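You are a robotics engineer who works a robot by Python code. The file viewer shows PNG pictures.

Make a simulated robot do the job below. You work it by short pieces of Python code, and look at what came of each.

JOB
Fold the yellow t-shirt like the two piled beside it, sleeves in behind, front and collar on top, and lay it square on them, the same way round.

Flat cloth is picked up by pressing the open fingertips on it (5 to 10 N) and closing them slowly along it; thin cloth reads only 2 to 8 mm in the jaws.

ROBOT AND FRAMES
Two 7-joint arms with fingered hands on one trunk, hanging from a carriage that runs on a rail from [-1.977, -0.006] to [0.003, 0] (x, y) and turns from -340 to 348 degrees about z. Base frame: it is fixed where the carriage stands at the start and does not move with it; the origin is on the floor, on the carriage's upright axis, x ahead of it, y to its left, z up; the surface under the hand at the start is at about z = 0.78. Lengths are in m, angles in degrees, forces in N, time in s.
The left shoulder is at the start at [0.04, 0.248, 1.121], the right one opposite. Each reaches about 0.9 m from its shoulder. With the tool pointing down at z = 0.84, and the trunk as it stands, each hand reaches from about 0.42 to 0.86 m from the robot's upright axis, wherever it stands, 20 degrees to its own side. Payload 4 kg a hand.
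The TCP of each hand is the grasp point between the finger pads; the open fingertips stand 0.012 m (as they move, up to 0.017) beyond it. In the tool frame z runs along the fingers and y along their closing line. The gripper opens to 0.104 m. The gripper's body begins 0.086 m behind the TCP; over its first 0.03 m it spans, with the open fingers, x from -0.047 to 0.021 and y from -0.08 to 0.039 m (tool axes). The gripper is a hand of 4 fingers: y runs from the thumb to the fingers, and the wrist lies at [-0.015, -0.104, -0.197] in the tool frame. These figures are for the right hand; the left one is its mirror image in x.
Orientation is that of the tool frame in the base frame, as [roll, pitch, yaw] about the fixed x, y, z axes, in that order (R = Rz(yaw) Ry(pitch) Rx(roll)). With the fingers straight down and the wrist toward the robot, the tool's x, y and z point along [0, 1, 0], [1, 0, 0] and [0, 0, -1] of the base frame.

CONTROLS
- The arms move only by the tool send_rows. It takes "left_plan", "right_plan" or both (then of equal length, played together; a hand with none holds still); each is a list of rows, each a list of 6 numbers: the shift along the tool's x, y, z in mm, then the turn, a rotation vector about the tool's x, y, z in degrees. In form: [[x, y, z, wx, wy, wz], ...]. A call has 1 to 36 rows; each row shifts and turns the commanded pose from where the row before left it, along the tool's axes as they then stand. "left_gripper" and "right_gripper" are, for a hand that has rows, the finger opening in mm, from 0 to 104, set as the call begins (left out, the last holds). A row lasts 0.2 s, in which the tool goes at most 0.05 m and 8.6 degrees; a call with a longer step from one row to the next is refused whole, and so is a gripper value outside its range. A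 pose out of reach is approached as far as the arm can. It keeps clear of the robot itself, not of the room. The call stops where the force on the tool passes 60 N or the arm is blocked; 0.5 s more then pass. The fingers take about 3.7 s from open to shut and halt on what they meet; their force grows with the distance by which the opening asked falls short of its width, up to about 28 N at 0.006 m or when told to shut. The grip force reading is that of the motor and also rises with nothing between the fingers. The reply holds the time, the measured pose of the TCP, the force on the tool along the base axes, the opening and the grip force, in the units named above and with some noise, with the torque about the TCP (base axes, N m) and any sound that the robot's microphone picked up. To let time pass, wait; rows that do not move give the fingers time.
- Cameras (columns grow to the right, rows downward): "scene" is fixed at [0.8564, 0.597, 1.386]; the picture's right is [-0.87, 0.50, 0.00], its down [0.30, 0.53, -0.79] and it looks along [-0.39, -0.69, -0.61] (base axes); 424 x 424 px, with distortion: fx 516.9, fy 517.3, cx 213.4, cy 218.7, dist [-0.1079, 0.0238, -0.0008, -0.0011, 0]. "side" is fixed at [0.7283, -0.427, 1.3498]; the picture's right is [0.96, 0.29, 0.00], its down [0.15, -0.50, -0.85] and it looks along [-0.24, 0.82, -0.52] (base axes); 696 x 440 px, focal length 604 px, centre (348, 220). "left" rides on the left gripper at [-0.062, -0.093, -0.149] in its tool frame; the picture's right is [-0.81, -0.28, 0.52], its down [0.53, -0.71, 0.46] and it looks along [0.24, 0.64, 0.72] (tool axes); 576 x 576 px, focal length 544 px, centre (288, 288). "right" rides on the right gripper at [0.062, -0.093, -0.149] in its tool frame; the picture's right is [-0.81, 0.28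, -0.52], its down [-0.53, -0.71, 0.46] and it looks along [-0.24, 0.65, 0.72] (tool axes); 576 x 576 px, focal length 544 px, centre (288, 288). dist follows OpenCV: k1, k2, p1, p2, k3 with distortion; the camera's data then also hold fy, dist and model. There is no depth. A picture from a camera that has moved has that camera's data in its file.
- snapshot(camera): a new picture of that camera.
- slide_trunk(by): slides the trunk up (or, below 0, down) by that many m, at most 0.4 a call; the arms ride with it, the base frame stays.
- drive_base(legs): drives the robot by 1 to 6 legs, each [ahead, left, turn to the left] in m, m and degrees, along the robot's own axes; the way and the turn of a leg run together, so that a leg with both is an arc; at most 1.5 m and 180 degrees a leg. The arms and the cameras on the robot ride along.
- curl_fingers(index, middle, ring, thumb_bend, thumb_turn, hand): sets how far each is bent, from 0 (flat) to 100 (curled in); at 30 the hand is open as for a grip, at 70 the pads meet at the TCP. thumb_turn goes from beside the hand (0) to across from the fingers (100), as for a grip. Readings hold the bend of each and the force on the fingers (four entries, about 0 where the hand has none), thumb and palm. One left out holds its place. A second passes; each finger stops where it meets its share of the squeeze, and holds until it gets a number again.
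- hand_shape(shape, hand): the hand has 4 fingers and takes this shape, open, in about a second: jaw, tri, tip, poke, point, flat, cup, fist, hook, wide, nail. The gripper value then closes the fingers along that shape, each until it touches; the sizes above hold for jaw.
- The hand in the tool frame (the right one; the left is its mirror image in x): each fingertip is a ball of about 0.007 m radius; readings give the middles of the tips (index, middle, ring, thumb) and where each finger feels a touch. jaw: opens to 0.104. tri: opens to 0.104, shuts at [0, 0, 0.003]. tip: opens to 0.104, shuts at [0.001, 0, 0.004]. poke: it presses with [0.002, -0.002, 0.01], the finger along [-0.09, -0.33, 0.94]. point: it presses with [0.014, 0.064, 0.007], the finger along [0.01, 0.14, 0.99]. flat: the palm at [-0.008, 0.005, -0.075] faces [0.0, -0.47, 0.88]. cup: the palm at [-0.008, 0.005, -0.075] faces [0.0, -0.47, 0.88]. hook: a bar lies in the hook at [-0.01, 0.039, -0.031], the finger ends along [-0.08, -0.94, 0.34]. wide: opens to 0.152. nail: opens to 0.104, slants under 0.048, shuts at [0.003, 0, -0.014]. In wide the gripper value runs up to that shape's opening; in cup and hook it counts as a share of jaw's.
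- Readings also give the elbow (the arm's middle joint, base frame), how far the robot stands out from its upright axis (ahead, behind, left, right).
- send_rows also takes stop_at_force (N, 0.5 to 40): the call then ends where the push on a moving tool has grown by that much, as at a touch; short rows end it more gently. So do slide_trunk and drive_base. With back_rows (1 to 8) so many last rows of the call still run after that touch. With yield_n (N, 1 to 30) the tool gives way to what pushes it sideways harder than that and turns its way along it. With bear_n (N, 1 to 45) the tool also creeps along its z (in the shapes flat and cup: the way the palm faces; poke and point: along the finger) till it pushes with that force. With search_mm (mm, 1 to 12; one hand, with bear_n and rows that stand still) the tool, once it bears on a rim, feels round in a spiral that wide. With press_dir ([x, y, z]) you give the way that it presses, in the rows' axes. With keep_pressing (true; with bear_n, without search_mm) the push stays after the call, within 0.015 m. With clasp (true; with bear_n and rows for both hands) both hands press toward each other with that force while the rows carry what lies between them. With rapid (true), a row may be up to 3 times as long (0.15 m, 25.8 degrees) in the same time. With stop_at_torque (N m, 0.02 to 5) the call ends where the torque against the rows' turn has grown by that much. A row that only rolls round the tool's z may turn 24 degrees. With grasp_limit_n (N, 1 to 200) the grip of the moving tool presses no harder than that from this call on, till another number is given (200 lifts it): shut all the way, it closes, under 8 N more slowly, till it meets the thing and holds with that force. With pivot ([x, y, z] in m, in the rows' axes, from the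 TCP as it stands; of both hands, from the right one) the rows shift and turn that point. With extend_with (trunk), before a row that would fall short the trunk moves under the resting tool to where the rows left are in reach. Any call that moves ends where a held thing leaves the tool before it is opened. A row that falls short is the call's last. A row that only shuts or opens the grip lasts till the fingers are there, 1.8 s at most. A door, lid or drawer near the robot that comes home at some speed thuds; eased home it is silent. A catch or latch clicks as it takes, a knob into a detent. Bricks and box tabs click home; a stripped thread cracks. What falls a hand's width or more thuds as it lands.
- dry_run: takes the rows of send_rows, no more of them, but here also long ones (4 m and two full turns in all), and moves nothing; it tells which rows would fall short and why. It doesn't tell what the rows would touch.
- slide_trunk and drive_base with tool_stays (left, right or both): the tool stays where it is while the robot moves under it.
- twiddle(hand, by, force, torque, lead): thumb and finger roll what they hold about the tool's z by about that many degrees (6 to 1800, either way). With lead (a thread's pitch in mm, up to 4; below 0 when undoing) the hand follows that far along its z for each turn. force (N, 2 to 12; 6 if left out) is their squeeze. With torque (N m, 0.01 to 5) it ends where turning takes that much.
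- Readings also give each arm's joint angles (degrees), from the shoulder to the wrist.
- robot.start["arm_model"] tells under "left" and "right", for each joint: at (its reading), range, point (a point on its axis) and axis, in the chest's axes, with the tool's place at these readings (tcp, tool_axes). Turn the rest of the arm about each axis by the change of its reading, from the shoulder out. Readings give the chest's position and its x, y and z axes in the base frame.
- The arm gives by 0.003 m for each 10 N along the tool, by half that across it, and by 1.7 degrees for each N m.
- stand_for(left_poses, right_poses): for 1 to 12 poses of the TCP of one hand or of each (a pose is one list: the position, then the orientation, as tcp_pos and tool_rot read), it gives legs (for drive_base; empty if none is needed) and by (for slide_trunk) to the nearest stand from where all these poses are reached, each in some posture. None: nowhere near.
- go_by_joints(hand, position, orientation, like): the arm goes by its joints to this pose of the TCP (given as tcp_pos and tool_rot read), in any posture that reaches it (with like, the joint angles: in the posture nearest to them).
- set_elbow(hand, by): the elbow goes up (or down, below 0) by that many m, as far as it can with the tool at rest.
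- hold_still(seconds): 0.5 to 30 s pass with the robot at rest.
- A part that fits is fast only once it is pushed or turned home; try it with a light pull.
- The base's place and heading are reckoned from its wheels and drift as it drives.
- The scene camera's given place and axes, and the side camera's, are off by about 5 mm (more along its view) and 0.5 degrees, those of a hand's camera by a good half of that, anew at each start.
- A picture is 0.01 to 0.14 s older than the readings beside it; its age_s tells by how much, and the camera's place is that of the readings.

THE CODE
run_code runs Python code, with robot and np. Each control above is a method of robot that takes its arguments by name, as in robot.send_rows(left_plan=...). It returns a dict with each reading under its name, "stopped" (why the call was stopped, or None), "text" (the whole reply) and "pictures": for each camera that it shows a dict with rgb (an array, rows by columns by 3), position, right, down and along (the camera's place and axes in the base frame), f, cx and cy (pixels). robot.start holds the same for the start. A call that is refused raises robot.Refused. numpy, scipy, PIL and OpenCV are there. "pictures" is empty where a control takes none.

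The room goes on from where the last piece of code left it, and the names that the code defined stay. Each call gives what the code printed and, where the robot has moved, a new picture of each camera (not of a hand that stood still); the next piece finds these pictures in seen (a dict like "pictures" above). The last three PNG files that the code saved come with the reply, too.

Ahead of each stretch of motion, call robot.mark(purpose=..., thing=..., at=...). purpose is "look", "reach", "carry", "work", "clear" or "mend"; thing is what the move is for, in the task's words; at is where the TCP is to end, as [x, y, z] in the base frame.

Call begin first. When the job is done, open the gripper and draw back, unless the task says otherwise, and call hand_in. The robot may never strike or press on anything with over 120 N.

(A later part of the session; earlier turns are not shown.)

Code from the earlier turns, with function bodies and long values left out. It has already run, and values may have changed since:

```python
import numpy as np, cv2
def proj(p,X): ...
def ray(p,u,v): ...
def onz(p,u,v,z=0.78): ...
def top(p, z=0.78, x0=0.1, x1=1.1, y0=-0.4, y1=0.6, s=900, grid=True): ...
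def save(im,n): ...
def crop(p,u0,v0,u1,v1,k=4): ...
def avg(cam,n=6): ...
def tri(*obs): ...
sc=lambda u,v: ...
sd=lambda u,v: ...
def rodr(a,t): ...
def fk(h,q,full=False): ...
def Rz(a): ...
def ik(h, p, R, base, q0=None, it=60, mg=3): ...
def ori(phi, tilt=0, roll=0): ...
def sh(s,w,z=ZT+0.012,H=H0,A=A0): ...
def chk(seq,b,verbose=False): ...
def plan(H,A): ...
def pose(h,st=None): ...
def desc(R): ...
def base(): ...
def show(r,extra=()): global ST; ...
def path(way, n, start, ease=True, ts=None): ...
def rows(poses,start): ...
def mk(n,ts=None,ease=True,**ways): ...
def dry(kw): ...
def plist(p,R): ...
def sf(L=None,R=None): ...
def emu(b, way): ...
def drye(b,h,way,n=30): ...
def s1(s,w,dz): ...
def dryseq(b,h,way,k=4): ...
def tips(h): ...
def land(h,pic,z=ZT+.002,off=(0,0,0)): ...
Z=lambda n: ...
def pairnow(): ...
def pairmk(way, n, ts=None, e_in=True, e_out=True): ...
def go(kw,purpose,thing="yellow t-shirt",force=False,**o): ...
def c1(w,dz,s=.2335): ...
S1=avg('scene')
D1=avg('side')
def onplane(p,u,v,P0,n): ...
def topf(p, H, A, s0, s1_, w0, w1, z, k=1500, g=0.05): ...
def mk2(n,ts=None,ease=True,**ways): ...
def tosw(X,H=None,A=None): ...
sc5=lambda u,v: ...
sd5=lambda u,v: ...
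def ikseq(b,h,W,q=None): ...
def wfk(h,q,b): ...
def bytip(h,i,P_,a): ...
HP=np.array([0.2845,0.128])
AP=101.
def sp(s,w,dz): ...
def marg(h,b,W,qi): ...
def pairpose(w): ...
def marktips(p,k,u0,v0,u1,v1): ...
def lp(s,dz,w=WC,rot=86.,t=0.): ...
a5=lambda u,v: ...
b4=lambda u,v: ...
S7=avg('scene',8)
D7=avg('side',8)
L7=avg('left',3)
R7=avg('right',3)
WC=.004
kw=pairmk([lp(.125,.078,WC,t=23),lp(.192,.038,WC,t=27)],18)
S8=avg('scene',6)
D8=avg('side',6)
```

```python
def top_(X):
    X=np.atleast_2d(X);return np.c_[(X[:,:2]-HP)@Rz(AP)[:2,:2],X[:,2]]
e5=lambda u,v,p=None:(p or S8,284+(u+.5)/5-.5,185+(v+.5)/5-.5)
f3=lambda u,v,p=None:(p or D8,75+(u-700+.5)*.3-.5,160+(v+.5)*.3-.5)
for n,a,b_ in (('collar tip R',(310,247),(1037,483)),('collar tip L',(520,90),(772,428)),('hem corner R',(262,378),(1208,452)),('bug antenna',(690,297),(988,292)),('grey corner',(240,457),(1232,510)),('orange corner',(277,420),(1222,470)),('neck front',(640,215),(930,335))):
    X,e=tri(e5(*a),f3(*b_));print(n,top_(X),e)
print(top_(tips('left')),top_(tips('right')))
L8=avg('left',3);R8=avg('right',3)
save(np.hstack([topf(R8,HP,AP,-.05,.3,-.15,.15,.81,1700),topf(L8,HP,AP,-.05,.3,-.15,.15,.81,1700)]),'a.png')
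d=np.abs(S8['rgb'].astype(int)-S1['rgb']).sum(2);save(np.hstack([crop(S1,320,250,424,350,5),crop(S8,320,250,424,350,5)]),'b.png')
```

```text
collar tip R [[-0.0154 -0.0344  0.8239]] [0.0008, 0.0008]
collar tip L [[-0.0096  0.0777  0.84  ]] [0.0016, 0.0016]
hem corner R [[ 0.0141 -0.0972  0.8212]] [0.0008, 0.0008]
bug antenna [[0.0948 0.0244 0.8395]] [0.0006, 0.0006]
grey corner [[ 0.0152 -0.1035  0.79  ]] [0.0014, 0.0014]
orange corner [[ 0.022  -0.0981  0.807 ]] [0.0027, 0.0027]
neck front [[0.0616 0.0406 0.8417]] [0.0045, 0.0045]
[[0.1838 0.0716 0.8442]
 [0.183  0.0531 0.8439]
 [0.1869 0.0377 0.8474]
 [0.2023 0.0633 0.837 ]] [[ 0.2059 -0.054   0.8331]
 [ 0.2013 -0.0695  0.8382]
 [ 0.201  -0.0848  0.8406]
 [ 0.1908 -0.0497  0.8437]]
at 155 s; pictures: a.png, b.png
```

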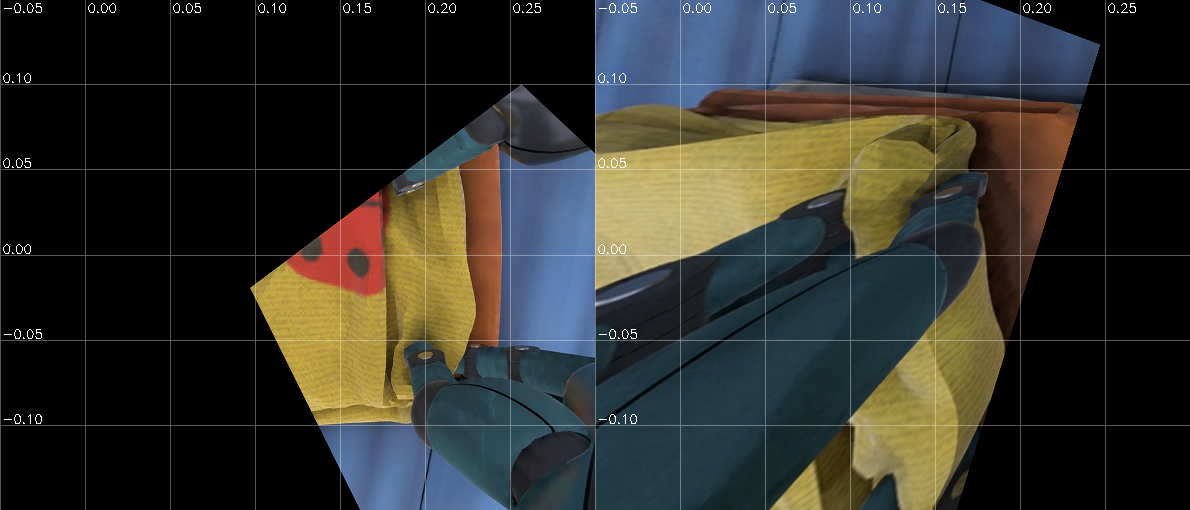

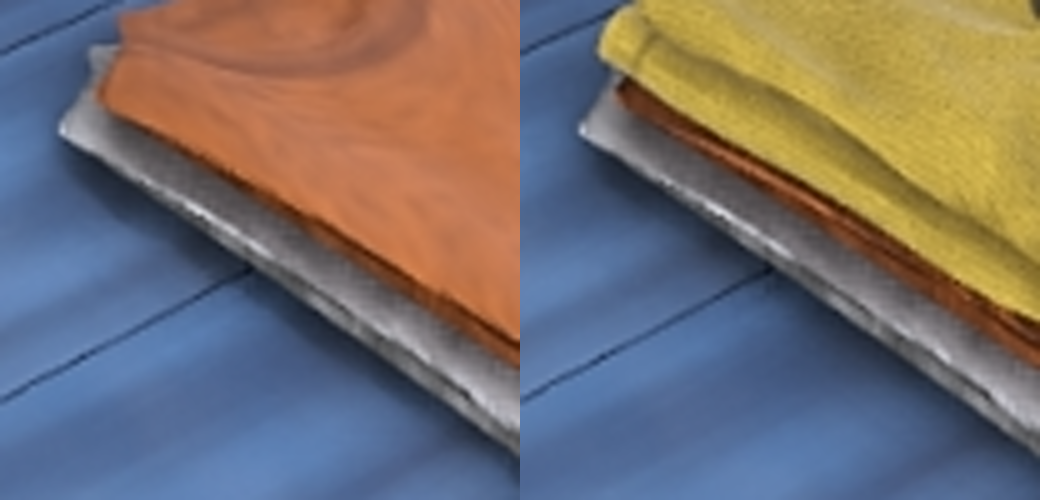

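```python
kw=pairmk([lp(.198,.049,.003,t=29),lp(.219,.049,.003,t=32)],8)
r=go(kw,'carry',thing="folded yellow t-shirt")
S8=avg('scene',6);D8=avg('side',6)
save(np.hstack([crop(S8,284,185,424,325,5),crop(D8,75,160,285,370,700/210)[:700]]),'a.png')
```

```text
left end [0.1801 0.3257 0.8565] max step mm 5.7 deg 0.8
right end [0.2995 0.3591 0.8535] max step mm 5.7 deg 1.0
t 157.2 stopped: None base [-0.1071, -0.0028, 31.1] chest z 1.1234
  left [0.1799 0.3267 0.8553] [-71.9  31.8   0. ] w 0.0 grip 28.1 F [0.3, -0.6, -0.3] fing [0.1, 0.0, 0.0, 0.0, 0.0, 0.0] q [60.3, 62.2, -77.8, 103.8, 144.7, -59.7, -90.0]
  right [0.2986 0.3603 0.8528] [105.2 -31.8  -0.1] w 0.0028 grip 28.0 F [0.9, 0.0, 0.2] fing [0.0, 0.1, 0.1, 0.1, 0.0, 0.0] q [81.5, -6.0, -84.6, 55.4, 80.6, -85.3, -13.2]
  | left joints allow a turn about the tool's z of: [90.0, -50.0]
  | right joints allow a turn about the tool's z of: [70.0, -30.0]
at 157 s; pictures: scene, right, left, side, a.png
```

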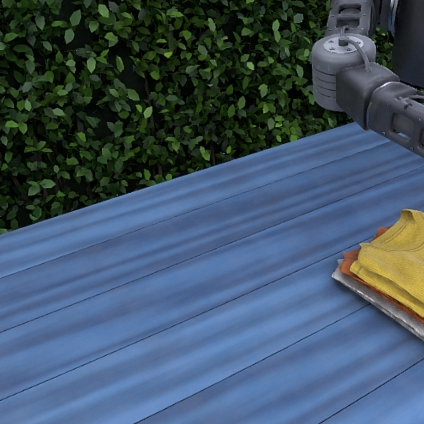

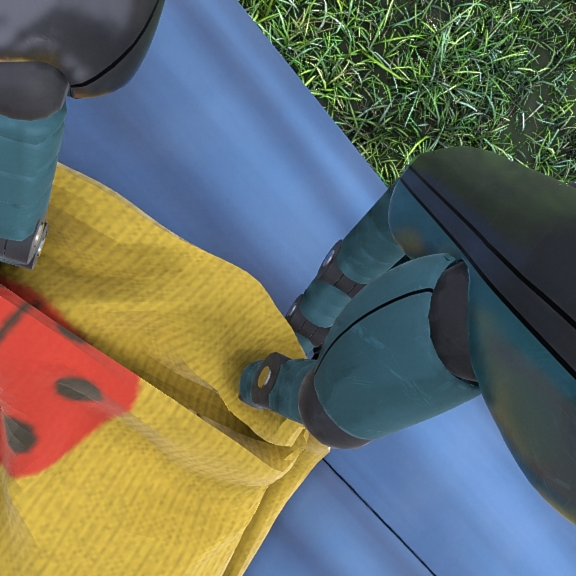

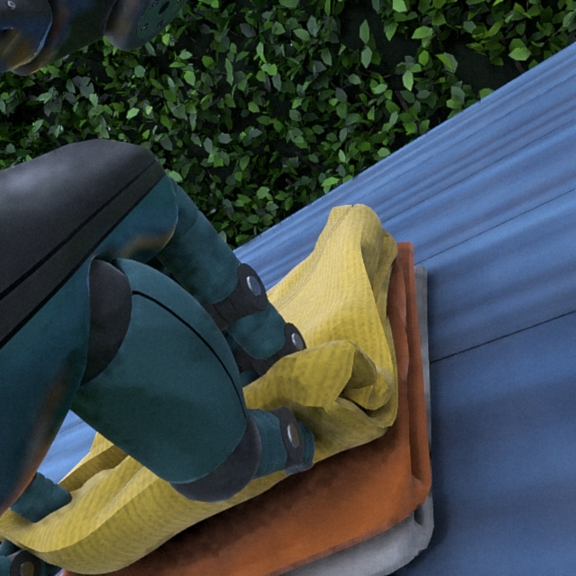

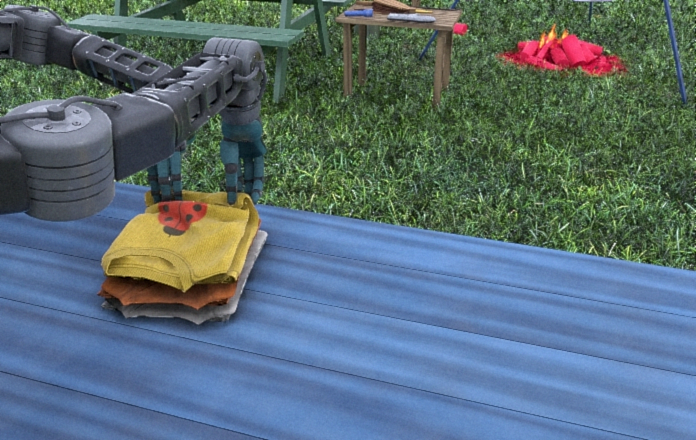

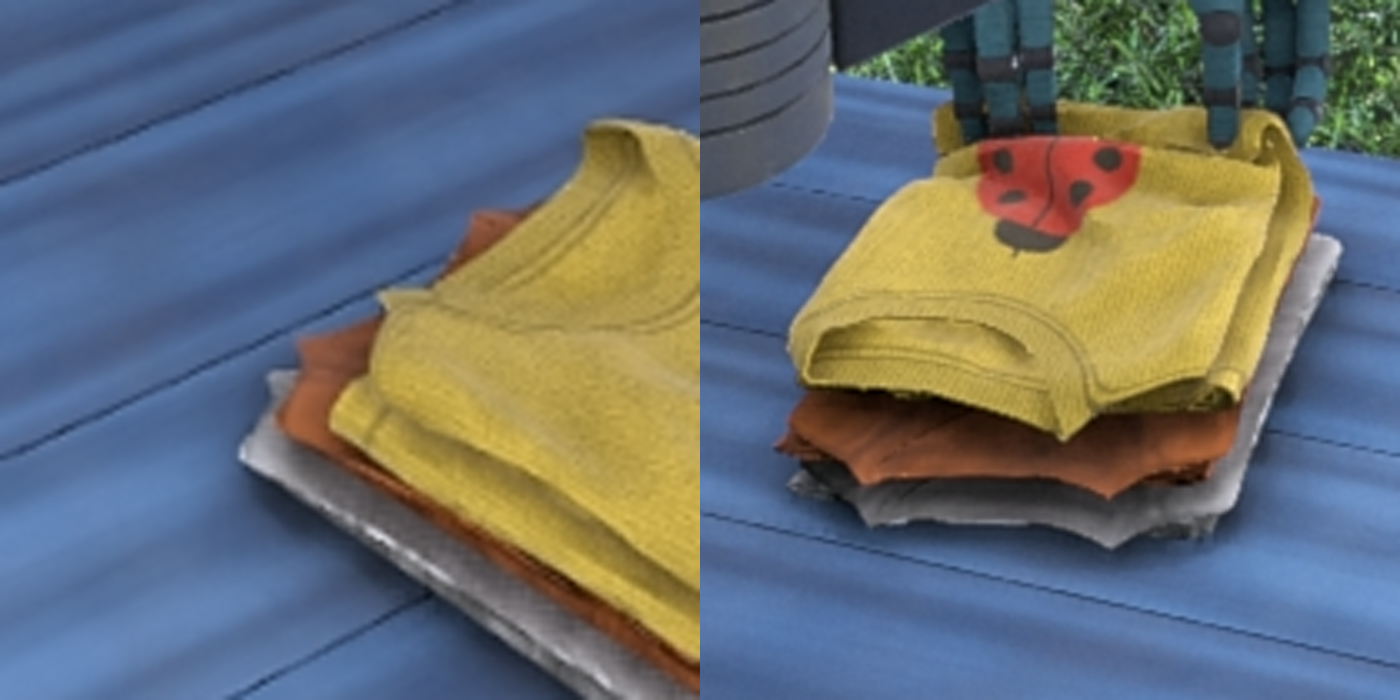

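```python
for n,a,b_ in (('collar tip R',(380,293),(1064,440)),('collar tip L',(588,128),(805,385)),('hem corner R',(332,425),(1234,405))):
    X,e=tri(e5(*a),f3(*b_));print(n,top_(X),e)
kw=pairmk([lp(.217,.051,.003,t=32),lp(.232,.058,.003,t=30)],9,ts=[0,.45,1])
r=go(kw,'clear',thing="folded yellow t-shirt",left_gripper=40,right_gripper=40)
S8=avg('scene',6);D8=avg('side',6)
save(np.hstack([crop(S8,284,185,424,325,5),crop(D8,75,160,285,370,700/210)[:700]]),'a.png')
print(top_(tips('left')),top_(tips('right')))
```

```text
collar tip R [[ 0.0148 -0.0351  0.8227]] [0.0012, 0.0012]
collar tip L [[0.0199 0.0769 0.8399]] [0.0016, 0.0016]
hem corner R [[ 0.0444 -0.1003  0.8234]] [0.0011, 0.0011]
left end [0.1776 0.3385 0.8655] max step mm 5.1 deg 0.6
right end [0.297  0.3718 0.8625] max step mm 5.1 deg 0.6
t 159.5 stopped: None base [-0.1071, -0.0028, 31.1] chest z 1.1231
  left [0.1775 0.3378 0.8653] [-71.6  30.1  -0.3] w 0.0409 grip 0.1 F [0.1, -0.3, -0.2] fing [0.1, 0.1, 0.0, 0.1, 0.1, 0.0] q [63.7, 63.4, -79.6, 104.0, 144.7, -60.7, -88.5]
  right [0.2977 0.3719 0.8627] [104.7 -30.5  -0.1] w 0.0403 grip 0.0 F [1.0, 0.2, -0.1] fing [0.0, 0.1, 0.0, 0.0, 0.1, 0.1] q [82.1, -7.5, -83.4, 53.0, 80.6, -85.0, -13.7]
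  | left joints allow a turn about the tool's z of: [90.0, -50.0]
  | right joints allow a turn about the tool's z of: [70.0, -30.0]
[[0.2002 0.0684 0.8754]
 [0.2022 0.0515 0.8749]
 [0.2058 0.0348 0.8793]
 [0.2484 0.0678 0.8488]] [[ 0.2585 -0.0521  0.8459]
 [ 0.259  -0.0691  0.8461]
 [ 0.2609 -0.0848  0.848 ]
 [ 0.2118 -0.0612  0.8744]]
at 160 s; pictures: scene, right, left, side, a.png
```

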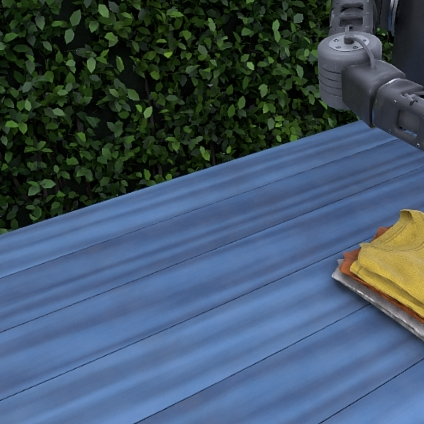

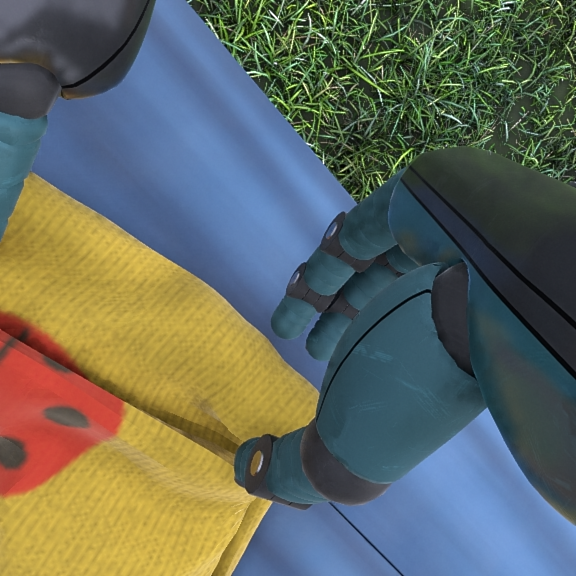

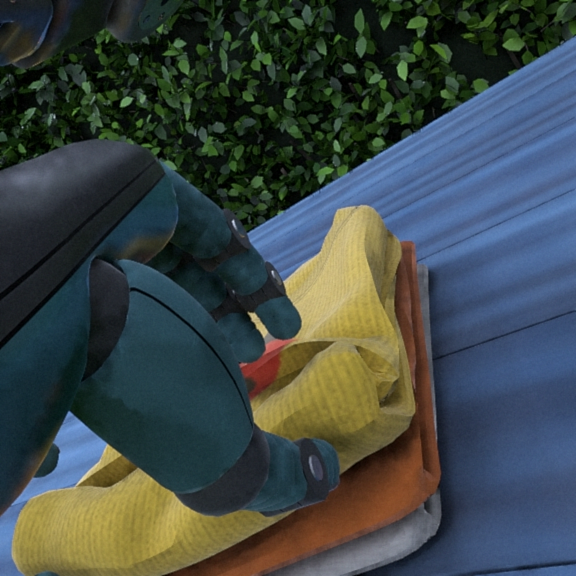

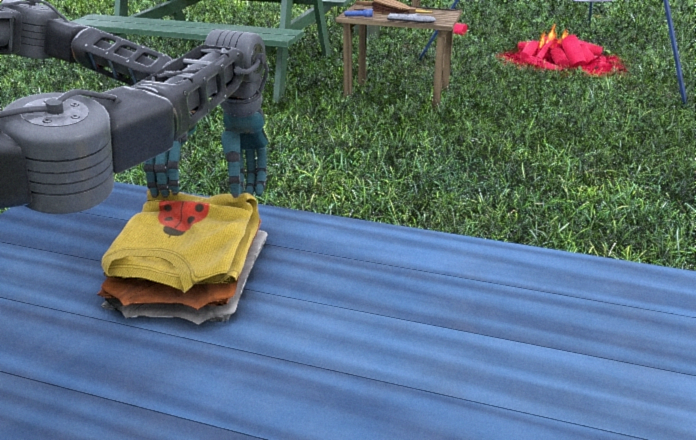

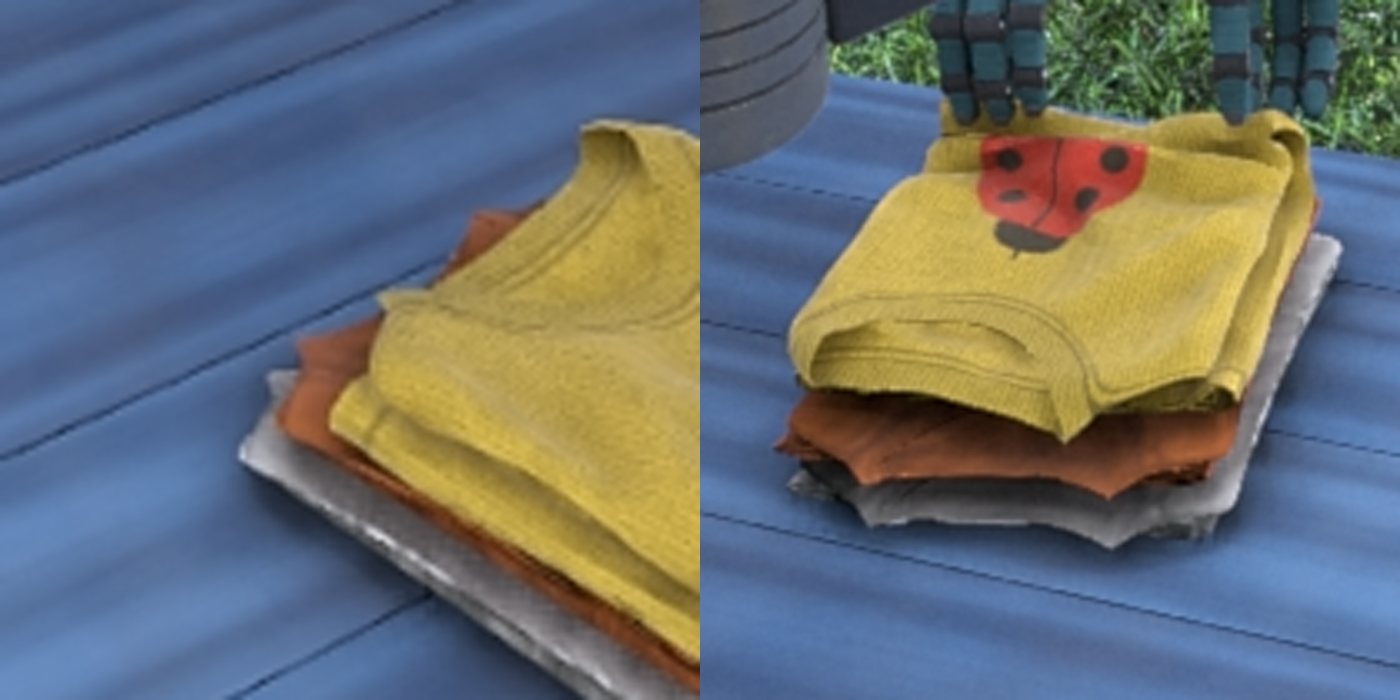

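```python
L9=avg('left',4);R9=avg('right',4);D9=avg('side',10)
save(crop(L9,0,190,480,576,2.4),'a.png');save(crop(R9,0,140,400,576,2.2),'b.png');save(crop(D9,125,170,285,260,7),'c.png')
for p in (L9,R9):print(top_(p['position']))
```

```text
[[0.3714 0.1453 0.9473]]
[[0.2281 0.0027 1.038 ]]
at 160 s; pictures: a.png, b.png, c.png
```

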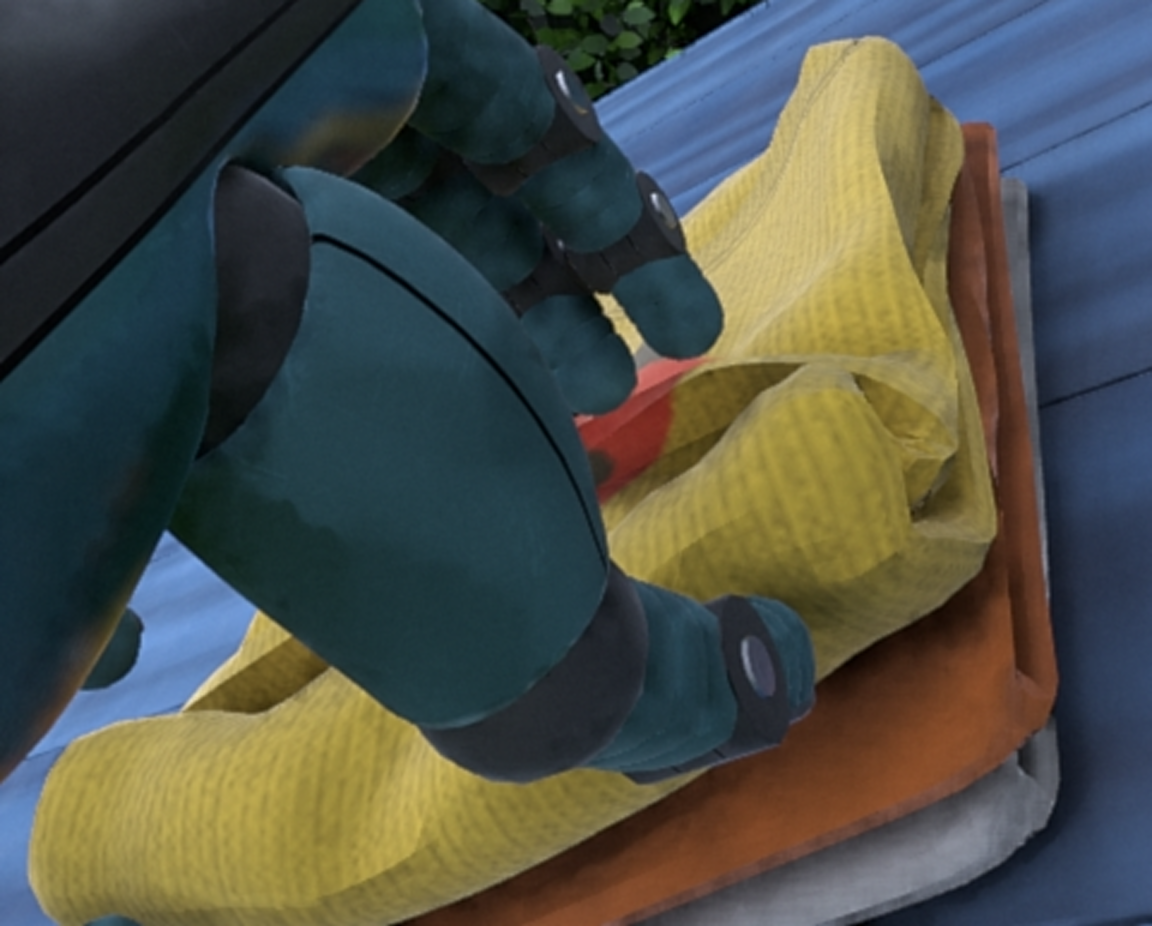

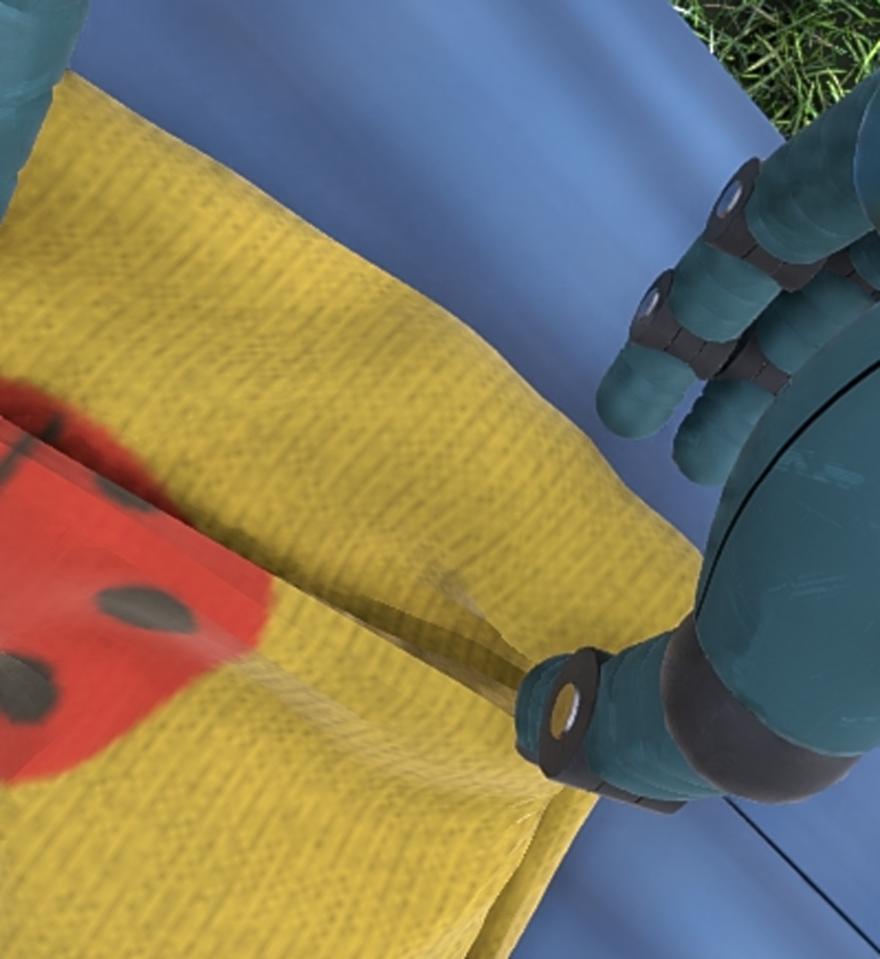

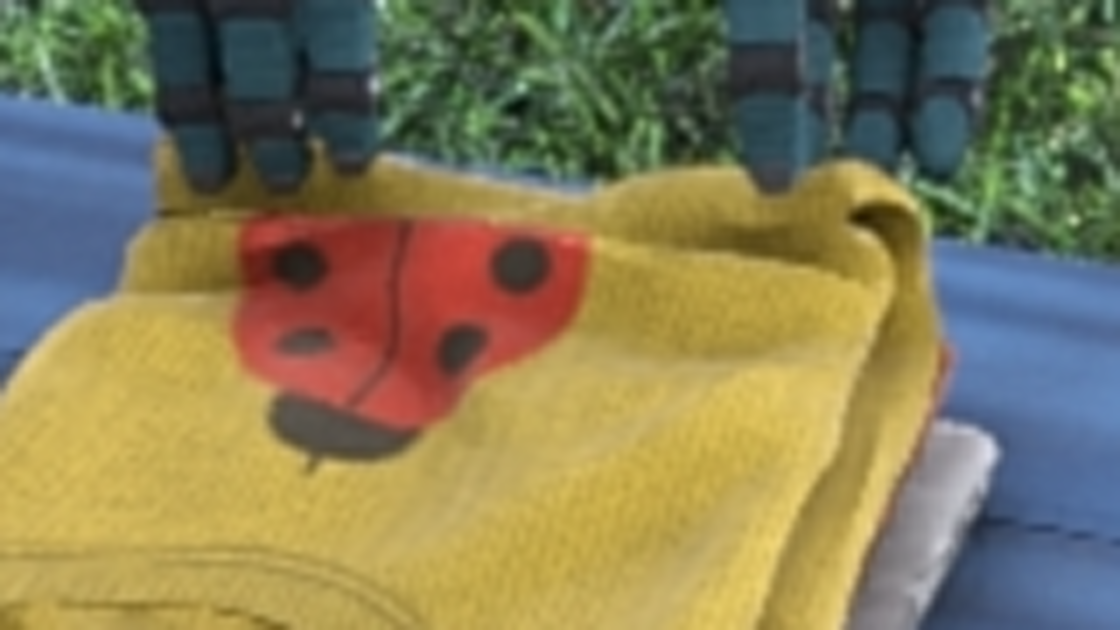

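```python
l_=lambda u,v:(L9,(u+.5)/2.4-.5,190+(v+.5)/2.4-.5)
r_=lambda u,v:(R9,(u+.5)/2.2-.5,140+(v+.5)/2.2-.5)
d_=lambda u,v:(D9,125+(u+.5)/7-.5,170+(v+.5)/7-.5)
for n,o in (('ridge mid',(r_(30,440),d_(405,222))),('ridge bug R',(r_(275,578),d_(590,237))),('ridge bug L',(l_(715,360),d_(245,215))),('spot R',(r_(148,608),d_(520,262))),('spot R2',(r_(20,688),d_(462,350))),('apex L',(l_(845,368),d_(165,140))),('apex R',(l_(80,740),d_(850,160))),('ridge R end',(r_(560,790),d_(890,275))),('shoulder L',(l_(880,40),f3(792,335,D9)))):
    X,e=tri(*o);print(n,top_(X),e)
for z in (.85,.86): print(z,'far silhouette',top_(np.array([onz(*r_(*q),z) for q in ((70,72),(300,225),(470,325),(690,550))]))[:,:2].round(3).tolist())
for z in (.808,.815): print(z,'orange fold edge',top_(np.array([onz(*l_(*q),z) for q in ((1020,745),(850,850),(660,910))]))[:,:2].round(3).tolist(),'pack foot',top_(np.array([onz(*l_(*q),z+.005) for q in ((980,570),(830,670),(500,880))]))[:,:2].round(3).tolist())
```

```text
ridge mid [[0.2025 0.022  0.8576]] [0.0025, 0.0025]
ridge bug R [[ 0.2049 -0.0187  0.8544]] [0.0, 0.0]
ridge bug L [[0.1903 0.0599 0.8639]] [0.0021, 0.0021]
spot R [[ 0.1921 -0.0063  0.8544]] [0.0003, 0.0003]
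spot R2 [[0.1712 0.0017 0.8428]] [0.0009, 0.0009]
apex L [[0.2192 0.0888 0.8668]] [0.0011, 0.0011]
apex R [[ 0.2148 -0.0783  0.8707]] [0.0025, 0.0025]
ridge R end [[ 0.2024 -0.0842  0.8461]] [0.0066, 0.0066]
shoulder L [[0.0363 0.0869 0.8522]] [0.0004, 0.0004]
0.85 far silhouette [[0.248, 0.047], [0.25, 0.009], [0.252, -0.021], [0.244, -0.073]]
0.86 far silhouette [[0.247, 0.045], [0.248, 0.009], [0.251, -0.02], [0.243, -0.069]]
0.808 orange fold edge [[0.233, 0.082], [0.24, 0.053], [0.239, 0.018]] pack foot [[0.201, 0.081], [0.209, 0.052], [0.225, -0.016]]
0.815 orange fold edge [[0.24, 0.085], [0.247, 0.058], [0.245, 0.024]] pack foot [[0.21, 0.084], [0.217, 0.057], [0.233, -0.008]]
at 160 s; pictures: none, as the robot has not moved
```

```python
def spz(s,w,z): return sh(s,w,z,HP,AP)
ts=[0,.25,.55,.82,1]
kw=mk2(16,ts=ts,left=[bytip('left',0,spz(.203,.075,.867),(-75,18,0)),bytip('left',0,spz(.221,.077,.859),(-77,6,0)),bytip('left',0,spz(.233,.077,.845),(-78,-3,0)),bytip('left',0,spz(.235,.077,.836),(-78,-6,0))],
 right=[bytip('right',3,spz(.208,-.066,.865),(103,-18,0)),bytip('right',3,spz(.225,-.068,.858),(102,-6,0)),bytip('right',3,spz(.236,-.068,.843),(101,3,0)),bytip('right',3,spz(.238,-.068,.834),(101,6,0))])
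r=go(kw,'work',thing="folded yellow t-shirt")
S8=avg('scene',6);D8=avg('side',6)
save(np.hstack([crop(S8,284,185,424,325,5),crop(D8,75,160,285,370,700/210)[:700]]),'a.png')
print(top_(tips('left')),top_(tips('right')))
```

```text
left end [0.1651 0.3713 0.8429] max step mm 5.2 deg 3.5
right end [0.3006 0.4013 0.8396] max step mm 5.5 deg 3.5
t 163.2 stopped: None base [-0.1071, -0.0028, 31.1] chest z 1.1237
  left [0.165  0.371  0.8437] [-78.   -5.9   0.1] w 0.0409 grip 0.0 F [-0.5, -0.1, 1.4] fing [0.0, 0.1, 0.1, 0.0, 0.0, 0.0] q [79.4, 58.7, -89.0, 111.0, 109.5, -68.5, -63.1]
  right [0.3005 0.4004 0.8401] [101.    6.   -0.2] w 0.0403 grip 0.0 F [0.4, -0.3, 1.6] fing [0.0, 0.0, 0.0, 0.0, 0.0, 0.0] q [70.1, 13.1, -78.5, 79.0, 75.2, -49.9, -8.4]
  | left joints allow a turn about the tool's z of: [100.0, -190.0]
  | right joints allow a turn about the tool's z of: [70.0, -60.0]
[[0.2347 0.0772 0.8368]
 [0.2351 0.0602 0.8365]
 [0.234  0.0432 0.841 ]
 [0.289  0.0713 0.8434]] [[ 0.292  -0.0617  0.8397]
 [ 0.2915 -0.0787  0.8396]
 [ 0.291  -0.0945  0.8416]
 [ 0.2372 -0.0678  0.8345]]
at 163 s; pictures: scene, right, left, side, a.png
```

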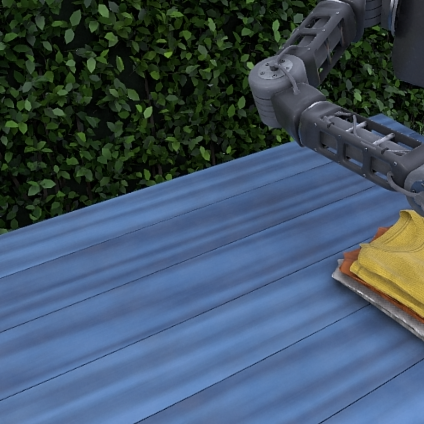

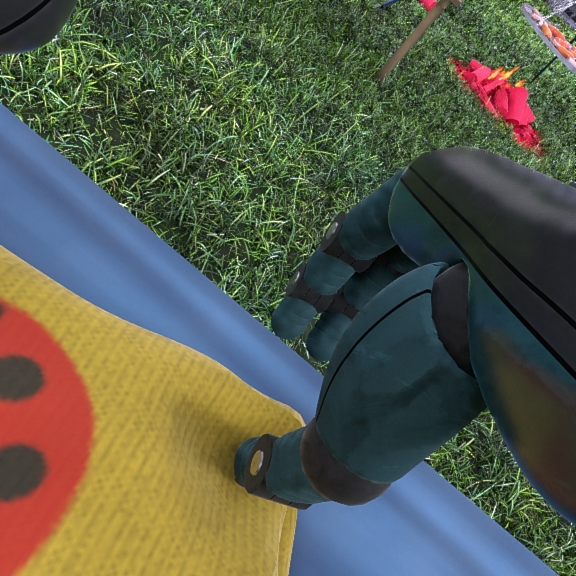

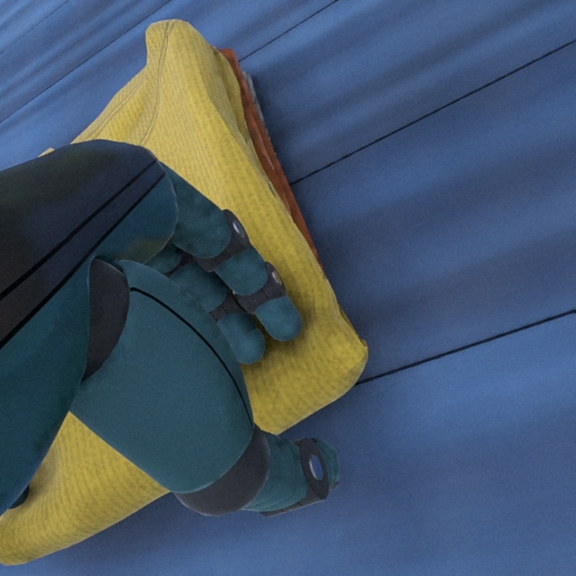

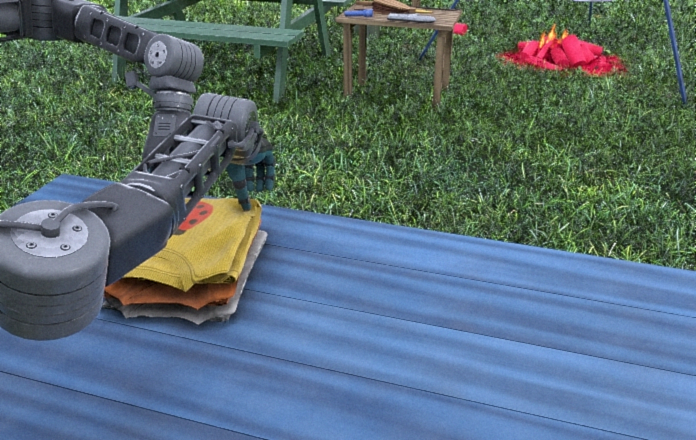

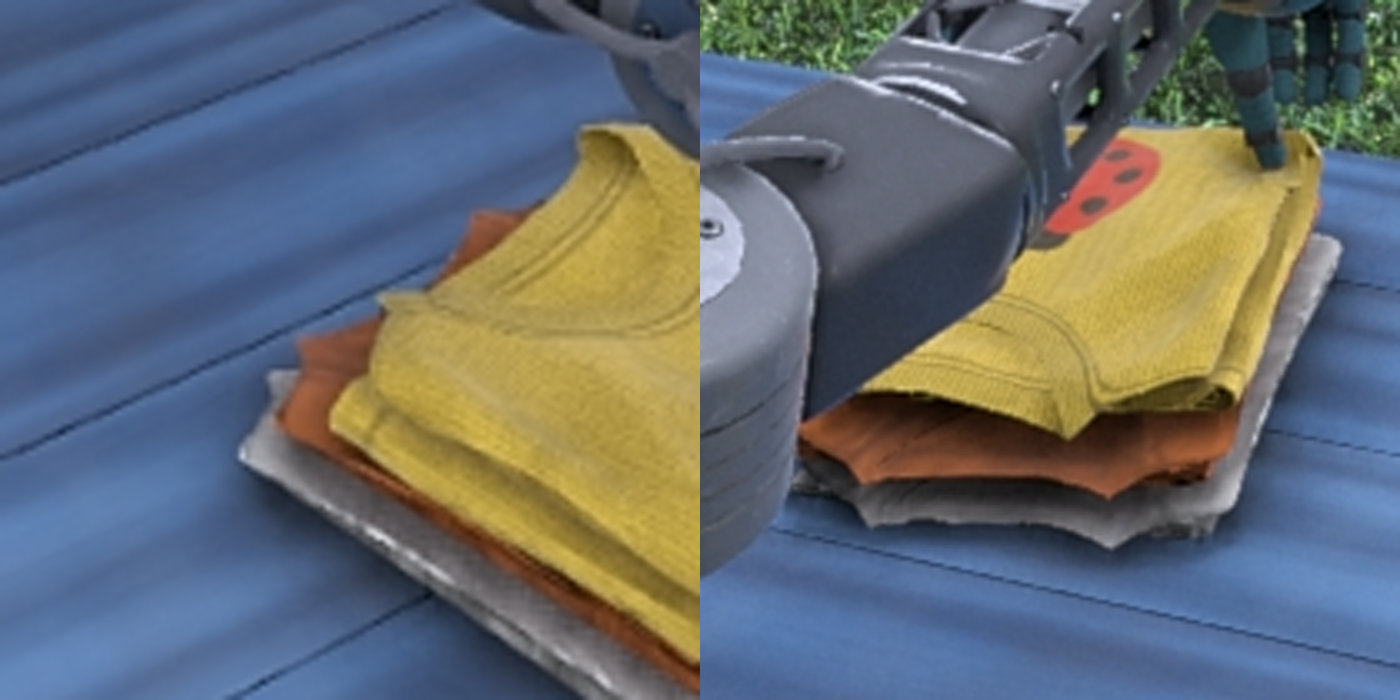

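```python
La=avg('left',3);Ra=avg('right',3)
print('fold edge R cam',top_(np.array([onz(Ra,*q,.835) for q in ((5,250),(100,308),(200,353),(290,410))]))[:,:2].round(3).tolist())
print('fold edge L cam',top_(np.array([onz(La,*q,.828) for q in ((358,383),(280,433),(160,497),(20,562))]))[:,:2].round(3).tolist())
def shift(h,ds,dw,dz):
    p,R=pose(h);return [(p+Rz(AP)@np.array([ds,dw,dz]),tuple(desc(R)))]
kw=mk2(8,left=shift('left',-.018,0,0),right=shift('right',-.018,0,0))
r=go(kw,'carry',thing="folded yellow t-shirt")
S8=avg('scene',6);D8=avg('side',6)
save(np.hstack([crop(S8,284,185,424,325,5),crop(D8,75,160,285,370,700/210)[:700]]),'a.png')
```

```text
fold edge R cam [[0.26, 0.029], [0.259, -0.003], [0.264, -0.037], [0.263, -0.074]]
fold edge L cam [[0.263, 0.089], [0.265, 0.055], [0.264, -0.002], [0.259, -0.081]]
left end [0.1684 0.3533 0.8437] max step mm 2.9 deg 0.0
right end [0.3039 0.3827 0.8401] max step mm 2.9 deg 0.0
t 165.3 stopped: None base [-0.1071, -0.0028, 31.1] chest z 1.124
  left [0.1681 0.355  0.844 ] [-77.9  -6.    0.1] w 0.0409 grip 0.0 F [-0.2, 1.9, 2.3] fing [0.1, 0.0, 0.0, 0.0, 0.1, 0.0] q [79.2, 57.3, -88.9, 112.3, 108.2, -67.6, -60.2]
  right [0.3031 0.3845 0.8395] [101.    6.1  -0.1] w 0.0422 grip 0.2 F [-0.4, 1.7, 1.6] fing [0.1, 0.0, 0.1, 0.1, 0.0, 0.1] q [69.4, 16.1, -78.2, 82.6, 74.9, -50.2, -7.8]
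  | left joints allow a turn about the tool's z of: [100.0, -190.0]
  | right joints allow a turn about the tool's z of: [70.0, -70.0]
at 166 s; pictures: scene, right, left, side, a.png
```

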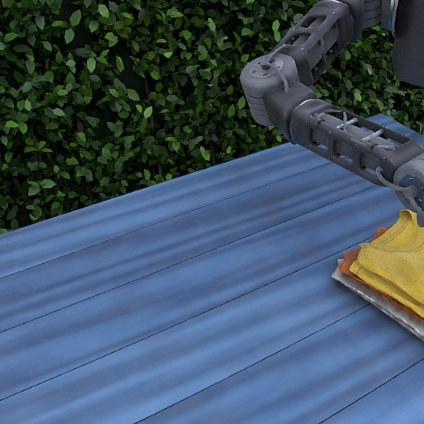

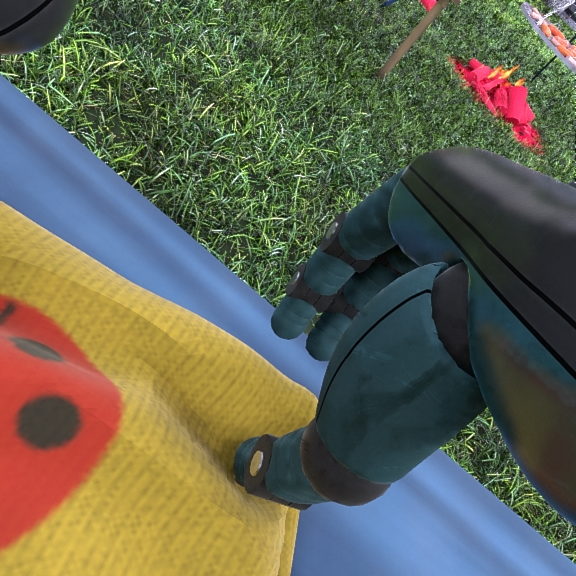

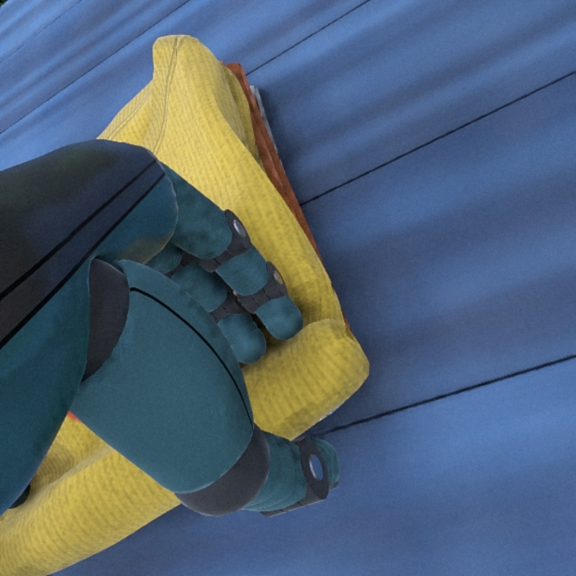

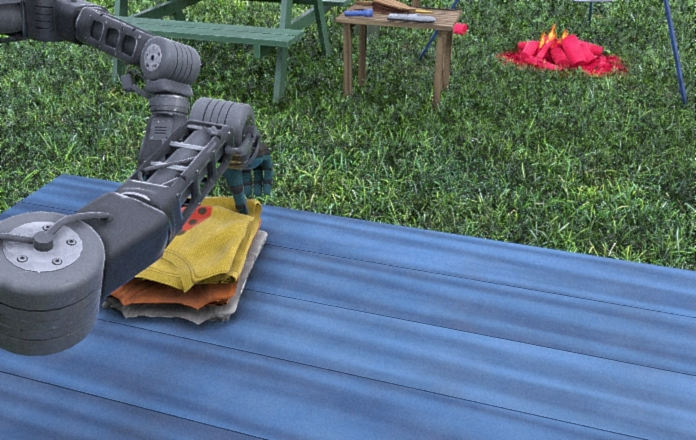

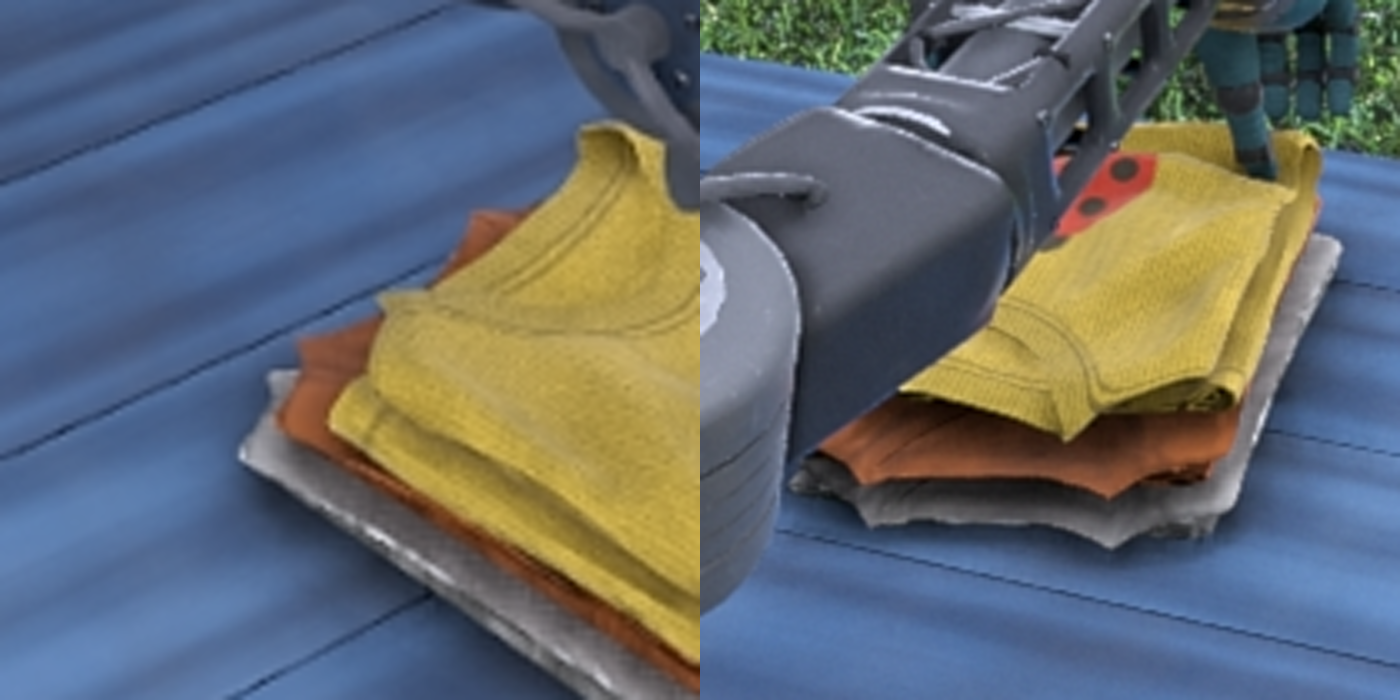

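```python
ts=[0,.45,1]
kw=mk2(9,ts=ts,left=[bytip('left',0,spz(.217,.076,.872),(-78,-7,0)),bytip('left',0,spz(.165,.072,.895),(-79,-10,0))],
 right=[bytip('right',3,spz(.219,-.067,.870),(101,7,0)),bytip('right',3,spz(.165,-.060,.893),(101,10,0))])
r=go(kw,'clear',thing="folded yellow t-shirt")
S8=avg('scene',6);D8=avg('side',6);La=avg('left',3);Ra=avg('right',3)
save(np.hstack([crop(S8,284,185,424,325,5),crop(D8,75,160,285,370,700/210)[:700]]),'a.png')
save(np.hstack([topf(Ra,HP,AP,-.05,.3,-.15,.15,.835,1700),topf(La,HP,AP,-.05,.3,-.15,.15,.835,1700)]),'b.png')
```

```text
left end [0.184  0.303  0.9037] max step mm 17.5 deg 0.9
right end [0.3069 0.3282 0.8998] max step mm 18.1 deg 0.8
t 168.7 stopped: None base [-0.1071, -0.0028, 31.1] chest z 1.1235
  left [0.1842 0.3016 0.9022] [-79.3 -10.   -0.1] w 0.0397 grip 0.2 F [0.0, 0.0, -0.3] fing [0.0, 0.0, 0.0, 0.0, 0.0, 0.1] q [87.3, 49.4, -88.4, 115.4, 107.9, -71.5, -47.6]
  right [0.3068 0.3268 0.8998] [100.8   9.9   0.1] w 0.0406 grip 0.2 F [0.0, 0.4, -0.2] fing [0.1, 0.0, 0.1, 0.1, 0.1, 0.1] q [70.7, 28.4, -74.2, 98.4, 77.2, -51.6, -4.2]
  | left joints allow a turn about the tool's z of: [90.0, -190.0]
  | right joints allow a turn about the tool's z of: [70.0, -160.0]
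at 169 s; pictures: scene, right, left, side, a.png, b.png
```

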